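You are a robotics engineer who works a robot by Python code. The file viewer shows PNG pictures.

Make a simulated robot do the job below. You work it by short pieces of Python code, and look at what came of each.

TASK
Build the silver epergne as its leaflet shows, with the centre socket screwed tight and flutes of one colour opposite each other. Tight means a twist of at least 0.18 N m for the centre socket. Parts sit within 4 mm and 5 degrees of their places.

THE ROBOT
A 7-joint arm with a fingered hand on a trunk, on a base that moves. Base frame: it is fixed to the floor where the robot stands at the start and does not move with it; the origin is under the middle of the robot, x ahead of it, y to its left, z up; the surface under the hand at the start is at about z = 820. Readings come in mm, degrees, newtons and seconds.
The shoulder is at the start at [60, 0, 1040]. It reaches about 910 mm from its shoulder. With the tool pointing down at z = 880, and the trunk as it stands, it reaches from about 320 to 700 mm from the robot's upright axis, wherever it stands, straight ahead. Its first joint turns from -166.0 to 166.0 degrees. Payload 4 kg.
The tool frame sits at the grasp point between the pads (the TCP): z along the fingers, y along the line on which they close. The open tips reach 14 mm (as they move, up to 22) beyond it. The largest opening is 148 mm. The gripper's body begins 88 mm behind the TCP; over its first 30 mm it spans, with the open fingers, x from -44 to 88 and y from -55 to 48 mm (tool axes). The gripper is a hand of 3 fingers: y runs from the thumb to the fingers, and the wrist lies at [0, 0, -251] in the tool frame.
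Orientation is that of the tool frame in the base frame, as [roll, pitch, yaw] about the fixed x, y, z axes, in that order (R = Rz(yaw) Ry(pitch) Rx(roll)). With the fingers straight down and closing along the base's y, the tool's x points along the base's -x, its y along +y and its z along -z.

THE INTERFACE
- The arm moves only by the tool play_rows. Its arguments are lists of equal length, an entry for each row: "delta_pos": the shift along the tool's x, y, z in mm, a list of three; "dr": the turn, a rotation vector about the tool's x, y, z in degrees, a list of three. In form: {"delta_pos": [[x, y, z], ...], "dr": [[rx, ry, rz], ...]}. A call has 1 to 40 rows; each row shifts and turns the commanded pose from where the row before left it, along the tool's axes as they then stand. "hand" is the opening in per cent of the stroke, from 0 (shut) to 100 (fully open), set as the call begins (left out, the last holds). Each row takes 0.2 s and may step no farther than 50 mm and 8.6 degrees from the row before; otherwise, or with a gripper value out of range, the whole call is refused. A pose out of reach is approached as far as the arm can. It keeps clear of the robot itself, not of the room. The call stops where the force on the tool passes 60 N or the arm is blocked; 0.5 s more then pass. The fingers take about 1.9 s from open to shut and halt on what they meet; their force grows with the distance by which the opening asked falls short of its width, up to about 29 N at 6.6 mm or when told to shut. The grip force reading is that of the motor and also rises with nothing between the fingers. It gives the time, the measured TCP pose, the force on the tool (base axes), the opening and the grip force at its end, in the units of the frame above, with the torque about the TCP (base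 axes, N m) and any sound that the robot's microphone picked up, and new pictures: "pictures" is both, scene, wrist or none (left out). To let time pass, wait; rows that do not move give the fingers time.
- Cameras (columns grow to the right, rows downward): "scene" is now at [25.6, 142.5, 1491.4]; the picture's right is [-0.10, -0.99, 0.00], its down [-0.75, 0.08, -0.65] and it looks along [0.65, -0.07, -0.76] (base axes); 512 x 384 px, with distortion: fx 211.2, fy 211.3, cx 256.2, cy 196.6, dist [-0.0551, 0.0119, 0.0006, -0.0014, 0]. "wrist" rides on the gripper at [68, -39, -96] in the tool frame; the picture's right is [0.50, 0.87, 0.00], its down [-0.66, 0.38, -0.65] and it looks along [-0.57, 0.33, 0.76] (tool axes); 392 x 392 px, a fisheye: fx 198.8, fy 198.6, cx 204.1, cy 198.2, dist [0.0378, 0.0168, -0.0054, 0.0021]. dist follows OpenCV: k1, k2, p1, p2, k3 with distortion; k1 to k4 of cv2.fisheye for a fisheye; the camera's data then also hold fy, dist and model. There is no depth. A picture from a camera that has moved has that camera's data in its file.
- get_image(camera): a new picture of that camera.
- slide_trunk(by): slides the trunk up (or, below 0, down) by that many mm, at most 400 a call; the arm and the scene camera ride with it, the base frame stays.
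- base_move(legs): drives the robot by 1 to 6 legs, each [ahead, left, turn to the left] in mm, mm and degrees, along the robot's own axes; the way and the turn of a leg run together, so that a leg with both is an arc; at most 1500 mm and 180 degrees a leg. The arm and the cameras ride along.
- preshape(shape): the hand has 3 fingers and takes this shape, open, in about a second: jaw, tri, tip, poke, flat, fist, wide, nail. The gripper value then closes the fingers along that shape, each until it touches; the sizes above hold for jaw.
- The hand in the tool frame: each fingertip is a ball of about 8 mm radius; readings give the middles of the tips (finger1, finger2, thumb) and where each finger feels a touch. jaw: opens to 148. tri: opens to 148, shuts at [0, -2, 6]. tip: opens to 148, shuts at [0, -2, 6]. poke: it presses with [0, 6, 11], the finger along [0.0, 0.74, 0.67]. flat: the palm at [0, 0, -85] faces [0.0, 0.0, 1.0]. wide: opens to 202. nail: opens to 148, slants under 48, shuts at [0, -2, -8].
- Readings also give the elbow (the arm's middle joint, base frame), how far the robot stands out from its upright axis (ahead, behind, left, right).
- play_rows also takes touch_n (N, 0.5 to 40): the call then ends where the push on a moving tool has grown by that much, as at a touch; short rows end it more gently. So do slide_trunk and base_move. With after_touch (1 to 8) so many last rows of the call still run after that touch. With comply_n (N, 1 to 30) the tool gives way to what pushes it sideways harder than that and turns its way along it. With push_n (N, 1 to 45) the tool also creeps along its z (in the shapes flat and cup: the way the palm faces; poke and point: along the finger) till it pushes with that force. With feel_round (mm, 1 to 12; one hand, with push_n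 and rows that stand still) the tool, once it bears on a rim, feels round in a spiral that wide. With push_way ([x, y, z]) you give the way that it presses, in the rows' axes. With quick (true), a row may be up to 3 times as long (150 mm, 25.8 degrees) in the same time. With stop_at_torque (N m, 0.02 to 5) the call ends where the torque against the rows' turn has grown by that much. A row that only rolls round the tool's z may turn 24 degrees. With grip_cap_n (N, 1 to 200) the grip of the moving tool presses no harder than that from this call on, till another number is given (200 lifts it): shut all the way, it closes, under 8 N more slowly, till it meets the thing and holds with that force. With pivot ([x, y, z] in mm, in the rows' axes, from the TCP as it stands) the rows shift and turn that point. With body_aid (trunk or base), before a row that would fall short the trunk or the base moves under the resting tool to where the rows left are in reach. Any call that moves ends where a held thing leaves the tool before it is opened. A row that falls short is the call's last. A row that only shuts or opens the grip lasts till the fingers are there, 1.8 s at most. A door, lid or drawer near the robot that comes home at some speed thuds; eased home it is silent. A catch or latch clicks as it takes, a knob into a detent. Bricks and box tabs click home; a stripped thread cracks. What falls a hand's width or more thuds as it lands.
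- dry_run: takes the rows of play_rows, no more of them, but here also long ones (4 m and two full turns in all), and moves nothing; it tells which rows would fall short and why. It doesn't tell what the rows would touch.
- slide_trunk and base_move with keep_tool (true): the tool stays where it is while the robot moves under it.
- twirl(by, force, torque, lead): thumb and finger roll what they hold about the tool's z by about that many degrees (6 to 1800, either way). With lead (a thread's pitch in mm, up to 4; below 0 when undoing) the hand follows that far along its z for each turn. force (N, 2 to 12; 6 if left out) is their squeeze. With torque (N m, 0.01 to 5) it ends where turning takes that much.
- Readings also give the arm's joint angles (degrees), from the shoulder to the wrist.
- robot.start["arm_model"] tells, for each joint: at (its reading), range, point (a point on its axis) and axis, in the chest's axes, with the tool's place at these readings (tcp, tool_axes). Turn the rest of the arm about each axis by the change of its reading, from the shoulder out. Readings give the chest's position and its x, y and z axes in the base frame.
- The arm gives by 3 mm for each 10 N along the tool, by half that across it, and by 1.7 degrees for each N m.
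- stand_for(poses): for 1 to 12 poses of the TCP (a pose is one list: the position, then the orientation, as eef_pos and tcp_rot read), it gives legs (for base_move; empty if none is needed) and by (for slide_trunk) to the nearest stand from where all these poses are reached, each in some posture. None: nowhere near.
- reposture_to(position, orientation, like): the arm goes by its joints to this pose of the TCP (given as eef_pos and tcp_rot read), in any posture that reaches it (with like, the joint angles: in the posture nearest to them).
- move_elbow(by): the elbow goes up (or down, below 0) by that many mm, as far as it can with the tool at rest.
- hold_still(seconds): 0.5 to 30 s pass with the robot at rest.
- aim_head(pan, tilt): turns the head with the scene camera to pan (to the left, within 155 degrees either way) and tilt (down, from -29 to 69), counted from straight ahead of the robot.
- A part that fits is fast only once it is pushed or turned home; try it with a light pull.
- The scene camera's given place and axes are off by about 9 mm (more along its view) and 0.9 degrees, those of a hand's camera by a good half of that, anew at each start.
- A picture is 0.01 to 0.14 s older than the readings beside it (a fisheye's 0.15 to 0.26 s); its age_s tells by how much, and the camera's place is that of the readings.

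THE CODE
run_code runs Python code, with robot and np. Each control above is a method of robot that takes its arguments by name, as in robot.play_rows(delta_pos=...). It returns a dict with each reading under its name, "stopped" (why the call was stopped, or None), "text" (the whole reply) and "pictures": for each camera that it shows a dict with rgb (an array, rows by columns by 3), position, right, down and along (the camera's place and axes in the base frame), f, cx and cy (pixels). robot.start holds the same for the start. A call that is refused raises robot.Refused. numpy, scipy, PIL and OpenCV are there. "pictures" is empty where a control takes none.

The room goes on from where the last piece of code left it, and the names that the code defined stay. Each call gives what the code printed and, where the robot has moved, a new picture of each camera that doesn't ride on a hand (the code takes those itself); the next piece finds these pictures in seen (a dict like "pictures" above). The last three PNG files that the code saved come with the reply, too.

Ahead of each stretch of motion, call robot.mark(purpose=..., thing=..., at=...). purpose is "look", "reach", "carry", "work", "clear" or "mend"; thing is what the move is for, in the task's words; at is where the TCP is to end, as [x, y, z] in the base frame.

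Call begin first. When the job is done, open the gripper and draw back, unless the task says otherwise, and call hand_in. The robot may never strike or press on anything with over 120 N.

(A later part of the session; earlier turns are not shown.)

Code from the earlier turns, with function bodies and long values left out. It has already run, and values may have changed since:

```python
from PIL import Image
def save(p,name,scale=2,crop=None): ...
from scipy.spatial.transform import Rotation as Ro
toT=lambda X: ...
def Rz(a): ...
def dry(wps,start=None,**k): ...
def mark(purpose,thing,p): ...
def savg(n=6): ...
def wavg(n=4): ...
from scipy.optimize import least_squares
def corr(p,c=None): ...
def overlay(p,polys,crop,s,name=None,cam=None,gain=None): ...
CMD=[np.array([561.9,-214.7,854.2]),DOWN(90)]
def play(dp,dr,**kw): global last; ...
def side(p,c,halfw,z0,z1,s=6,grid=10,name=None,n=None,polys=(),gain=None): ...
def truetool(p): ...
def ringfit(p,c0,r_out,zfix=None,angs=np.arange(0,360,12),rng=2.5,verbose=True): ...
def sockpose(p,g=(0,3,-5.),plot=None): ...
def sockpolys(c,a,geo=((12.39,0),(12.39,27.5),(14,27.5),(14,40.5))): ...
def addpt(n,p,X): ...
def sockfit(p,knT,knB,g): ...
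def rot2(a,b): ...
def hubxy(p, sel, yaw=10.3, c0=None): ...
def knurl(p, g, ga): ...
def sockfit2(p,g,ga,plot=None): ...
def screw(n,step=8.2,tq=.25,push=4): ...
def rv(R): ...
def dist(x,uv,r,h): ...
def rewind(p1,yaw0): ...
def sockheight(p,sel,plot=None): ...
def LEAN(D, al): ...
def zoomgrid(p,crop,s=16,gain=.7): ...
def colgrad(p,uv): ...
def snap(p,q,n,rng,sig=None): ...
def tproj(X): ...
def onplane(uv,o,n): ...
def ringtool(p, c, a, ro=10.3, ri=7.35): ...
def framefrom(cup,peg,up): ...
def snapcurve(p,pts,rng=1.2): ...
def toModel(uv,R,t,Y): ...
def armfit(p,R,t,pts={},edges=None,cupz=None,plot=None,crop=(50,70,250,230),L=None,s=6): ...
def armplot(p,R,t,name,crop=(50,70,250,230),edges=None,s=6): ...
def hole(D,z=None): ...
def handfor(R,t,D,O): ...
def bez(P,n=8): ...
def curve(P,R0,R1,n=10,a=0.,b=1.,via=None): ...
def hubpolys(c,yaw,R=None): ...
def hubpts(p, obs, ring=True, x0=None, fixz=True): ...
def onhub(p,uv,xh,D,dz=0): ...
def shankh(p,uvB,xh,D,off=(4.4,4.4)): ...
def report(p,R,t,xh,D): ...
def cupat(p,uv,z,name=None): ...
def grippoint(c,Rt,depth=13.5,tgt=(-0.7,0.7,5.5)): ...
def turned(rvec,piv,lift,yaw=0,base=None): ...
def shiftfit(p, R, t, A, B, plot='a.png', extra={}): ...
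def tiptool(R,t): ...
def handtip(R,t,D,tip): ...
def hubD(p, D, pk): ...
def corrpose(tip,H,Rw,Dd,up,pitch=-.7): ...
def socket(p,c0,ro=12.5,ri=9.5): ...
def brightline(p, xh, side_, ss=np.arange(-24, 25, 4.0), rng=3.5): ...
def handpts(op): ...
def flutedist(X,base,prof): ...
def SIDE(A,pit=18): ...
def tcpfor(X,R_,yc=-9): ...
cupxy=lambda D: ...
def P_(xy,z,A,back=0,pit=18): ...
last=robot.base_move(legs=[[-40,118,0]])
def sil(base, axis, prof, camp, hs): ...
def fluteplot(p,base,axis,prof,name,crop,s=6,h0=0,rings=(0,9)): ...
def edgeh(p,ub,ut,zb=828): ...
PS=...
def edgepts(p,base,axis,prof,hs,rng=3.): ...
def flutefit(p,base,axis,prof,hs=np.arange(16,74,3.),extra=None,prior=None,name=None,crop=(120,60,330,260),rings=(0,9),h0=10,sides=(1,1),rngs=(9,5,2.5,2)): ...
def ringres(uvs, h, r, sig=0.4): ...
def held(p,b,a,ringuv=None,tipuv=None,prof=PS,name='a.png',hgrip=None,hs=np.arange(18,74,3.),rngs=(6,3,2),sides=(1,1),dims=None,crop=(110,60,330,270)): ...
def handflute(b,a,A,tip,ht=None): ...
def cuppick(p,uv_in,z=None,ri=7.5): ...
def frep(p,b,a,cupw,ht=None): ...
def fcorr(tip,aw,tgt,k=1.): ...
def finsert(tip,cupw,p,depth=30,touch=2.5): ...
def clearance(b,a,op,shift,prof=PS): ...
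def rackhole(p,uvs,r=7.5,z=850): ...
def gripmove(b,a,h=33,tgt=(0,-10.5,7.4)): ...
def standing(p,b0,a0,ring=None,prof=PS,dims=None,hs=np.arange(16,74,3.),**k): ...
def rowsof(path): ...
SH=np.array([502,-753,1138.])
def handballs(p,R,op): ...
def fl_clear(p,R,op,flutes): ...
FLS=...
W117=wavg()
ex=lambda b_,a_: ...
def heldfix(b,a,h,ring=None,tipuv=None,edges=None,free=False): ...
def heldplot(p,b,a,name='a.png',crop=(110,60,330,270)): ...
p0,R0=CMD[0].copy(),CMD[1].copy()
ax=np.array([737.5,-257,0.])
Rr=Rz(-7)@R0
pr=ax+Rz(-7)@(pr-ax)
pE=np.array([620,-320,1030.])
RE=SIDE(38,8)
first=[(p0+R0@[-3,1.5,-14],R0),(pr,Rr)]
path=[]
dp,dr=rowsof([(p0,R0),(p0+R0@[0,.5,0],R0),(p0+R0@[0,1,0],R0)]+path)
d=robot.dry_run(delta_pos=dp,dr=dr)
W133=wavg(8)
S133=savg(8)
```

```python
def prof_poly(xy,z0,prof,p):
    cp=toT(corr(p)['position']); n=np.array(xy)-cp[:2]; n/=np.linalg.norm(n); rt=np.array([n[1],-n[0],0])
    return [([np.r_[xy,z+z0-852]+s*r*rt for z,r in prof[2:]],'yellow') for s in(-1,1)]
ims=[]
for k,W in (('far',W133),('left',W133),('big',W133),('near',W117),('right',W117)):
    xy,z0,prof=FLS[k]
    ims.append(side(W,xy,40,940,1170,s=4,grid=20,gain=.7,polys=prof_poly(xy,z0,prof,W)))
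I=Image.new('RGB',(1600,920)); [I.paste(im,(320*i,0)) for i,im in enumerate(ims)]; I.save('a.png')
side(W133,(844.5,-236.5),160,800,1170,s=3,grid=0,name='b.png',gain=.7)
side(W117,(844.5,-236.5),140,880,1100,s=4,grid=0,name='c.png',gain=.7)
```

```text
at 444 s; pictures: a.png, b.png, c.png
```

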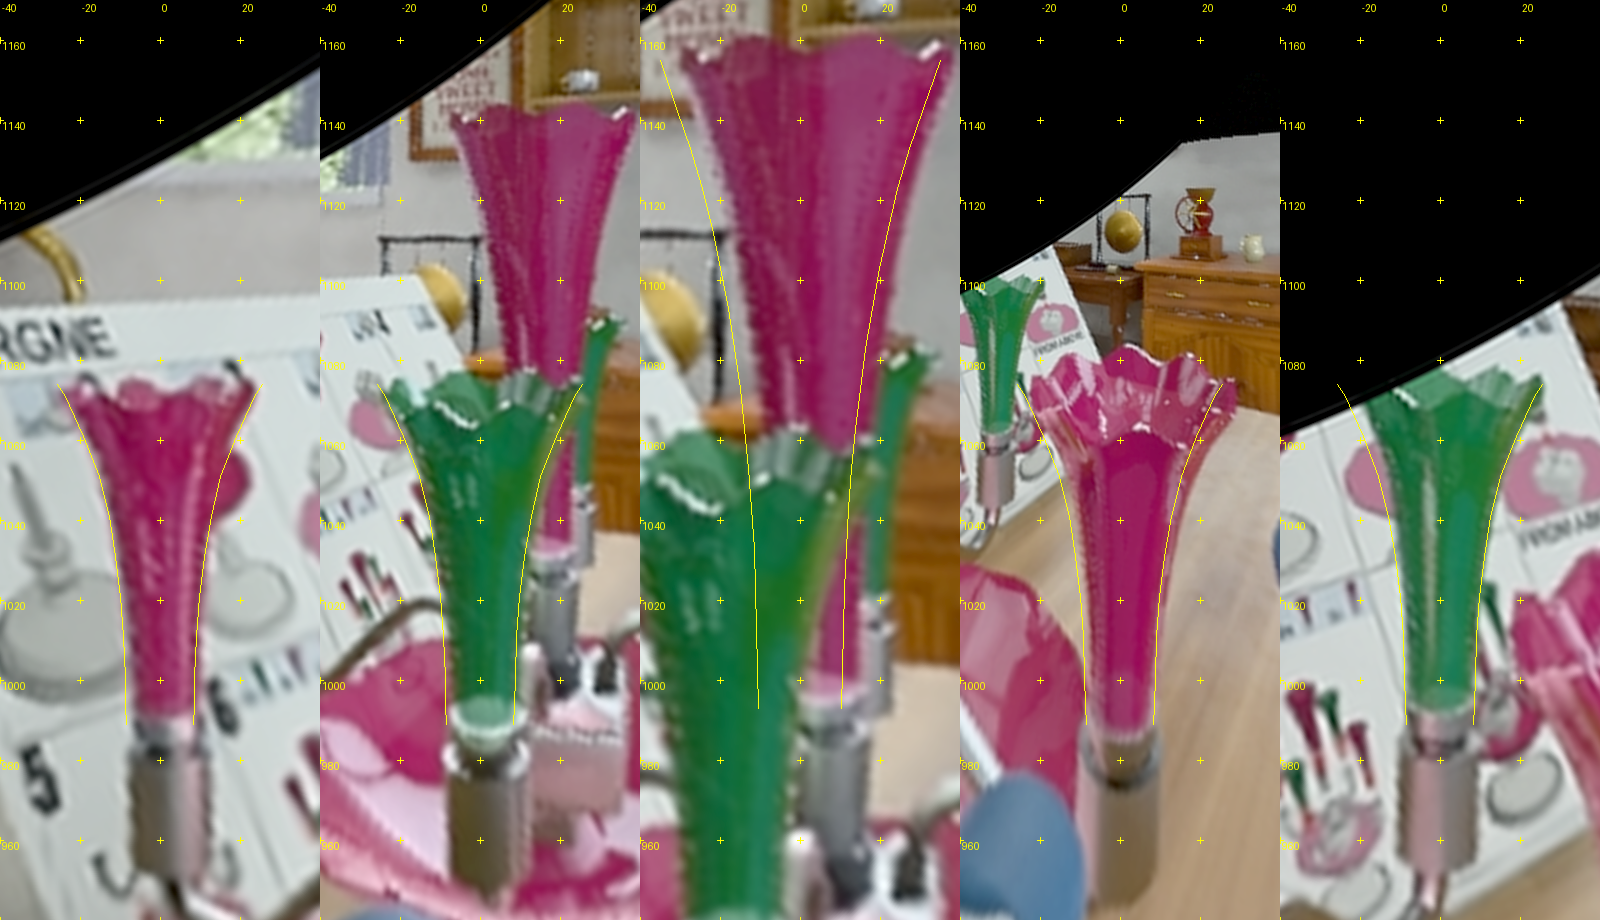

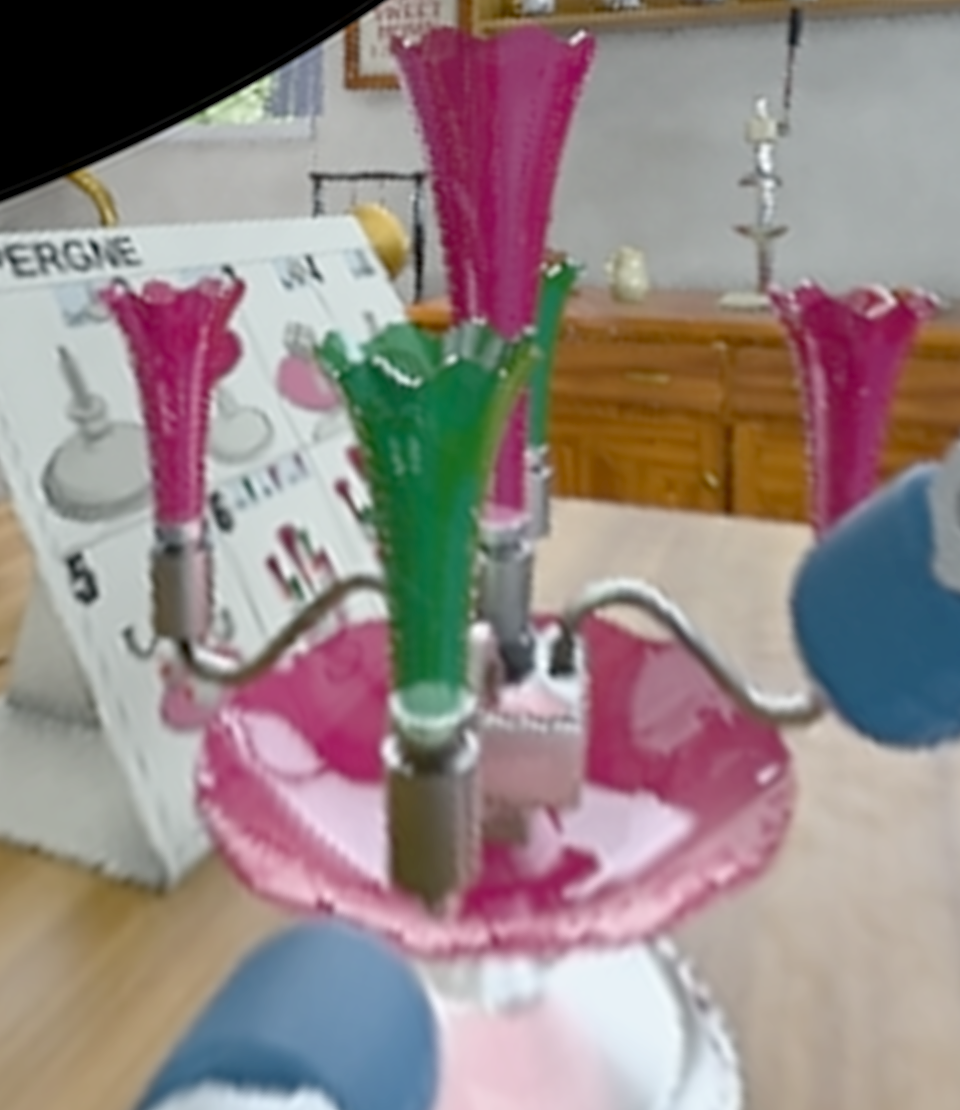

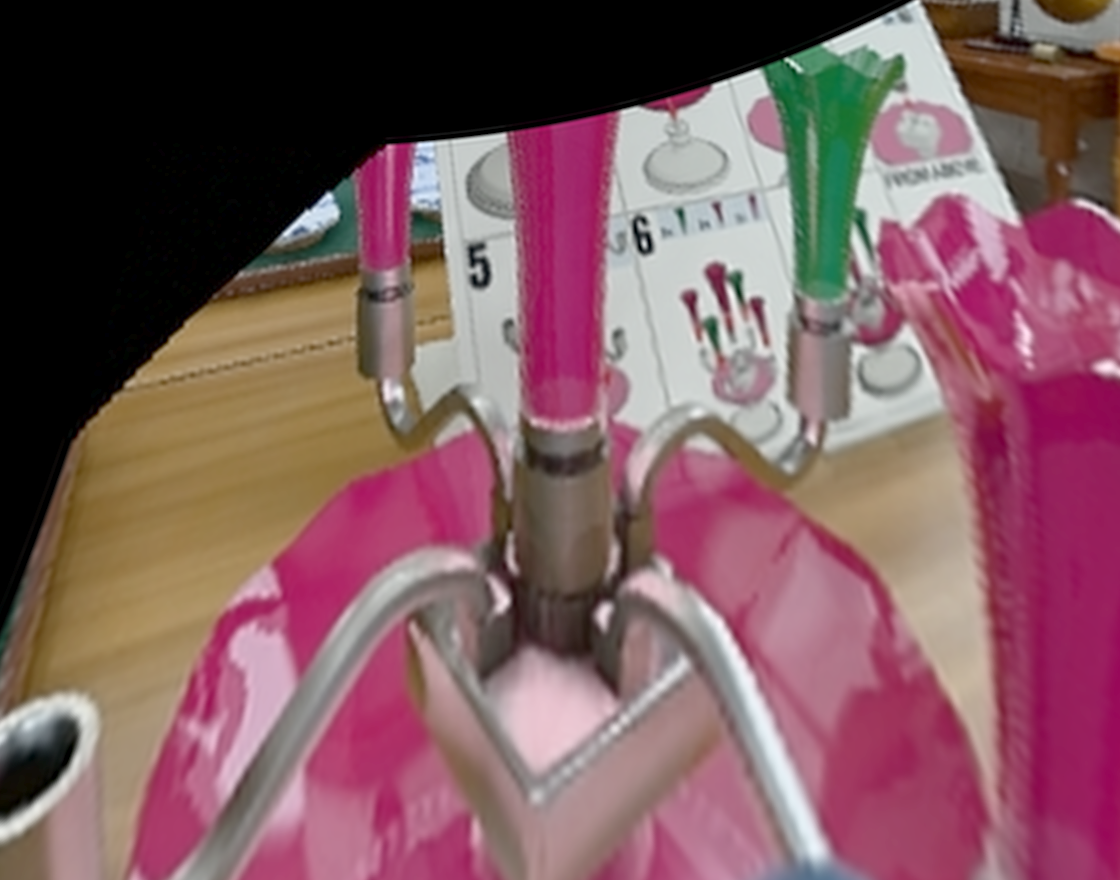

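```python
cp=toT(corr(W133)['position']); c0=np.array([844.5,-236.5]); n=c0-cp[:2]; n/=np.linalg.norm(n); rt=np.array([n[1],-n[0]])
obs={'centre':505,'left':432,'far':180,'near':846,'right':532}
ang={k:np.arctan2(*( (c0+rt*(x/3-160)-cp[:2])[::-1])) for k,x in obs.items()}
def pos(x,k): return x[:2]+(0 if k=='centre' else 108.3*np.array([np.cos(np.radians(x[2]+{'right':0,'far':90,'left':180,'near':270}[k])),np.sin(np.radians(x[2]+{'right':0,'far':90,'left':180,'near':270}[k]))]))
def f(x): return [(np.arctan2(*((pos(x,k)-cp[:2])[::-1]))-ang[k])*np.linalg.norm(pos(x,k)-cp[:2]) for k in obs]
o=least_squares(f,[844.5,-236.5,9.3]); print(cp,o.x,dict(zip(obs,np.round(o.fun,1))))
save(S133,'a.png',2)
```

```text
[ 525.114 -337.589 1107.897] [ 836.494 -245.503    9.006] {'centre': np.float64(1.9), 'left': np.float64(-0.4), 'far': np.float64(-0.8), 'near': np.float64(-0.8), 'right': np.float64(0.1)}
at 444 s; pictures: a.png
```

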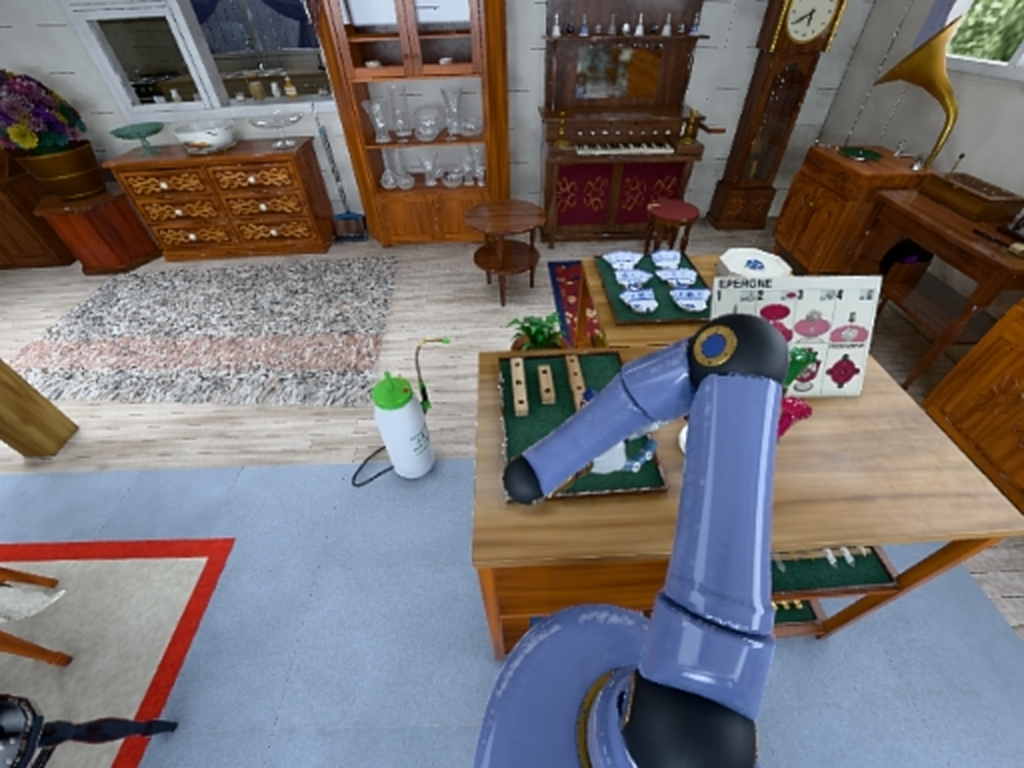

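Request:
hand_in()

```text
Handed in.
```

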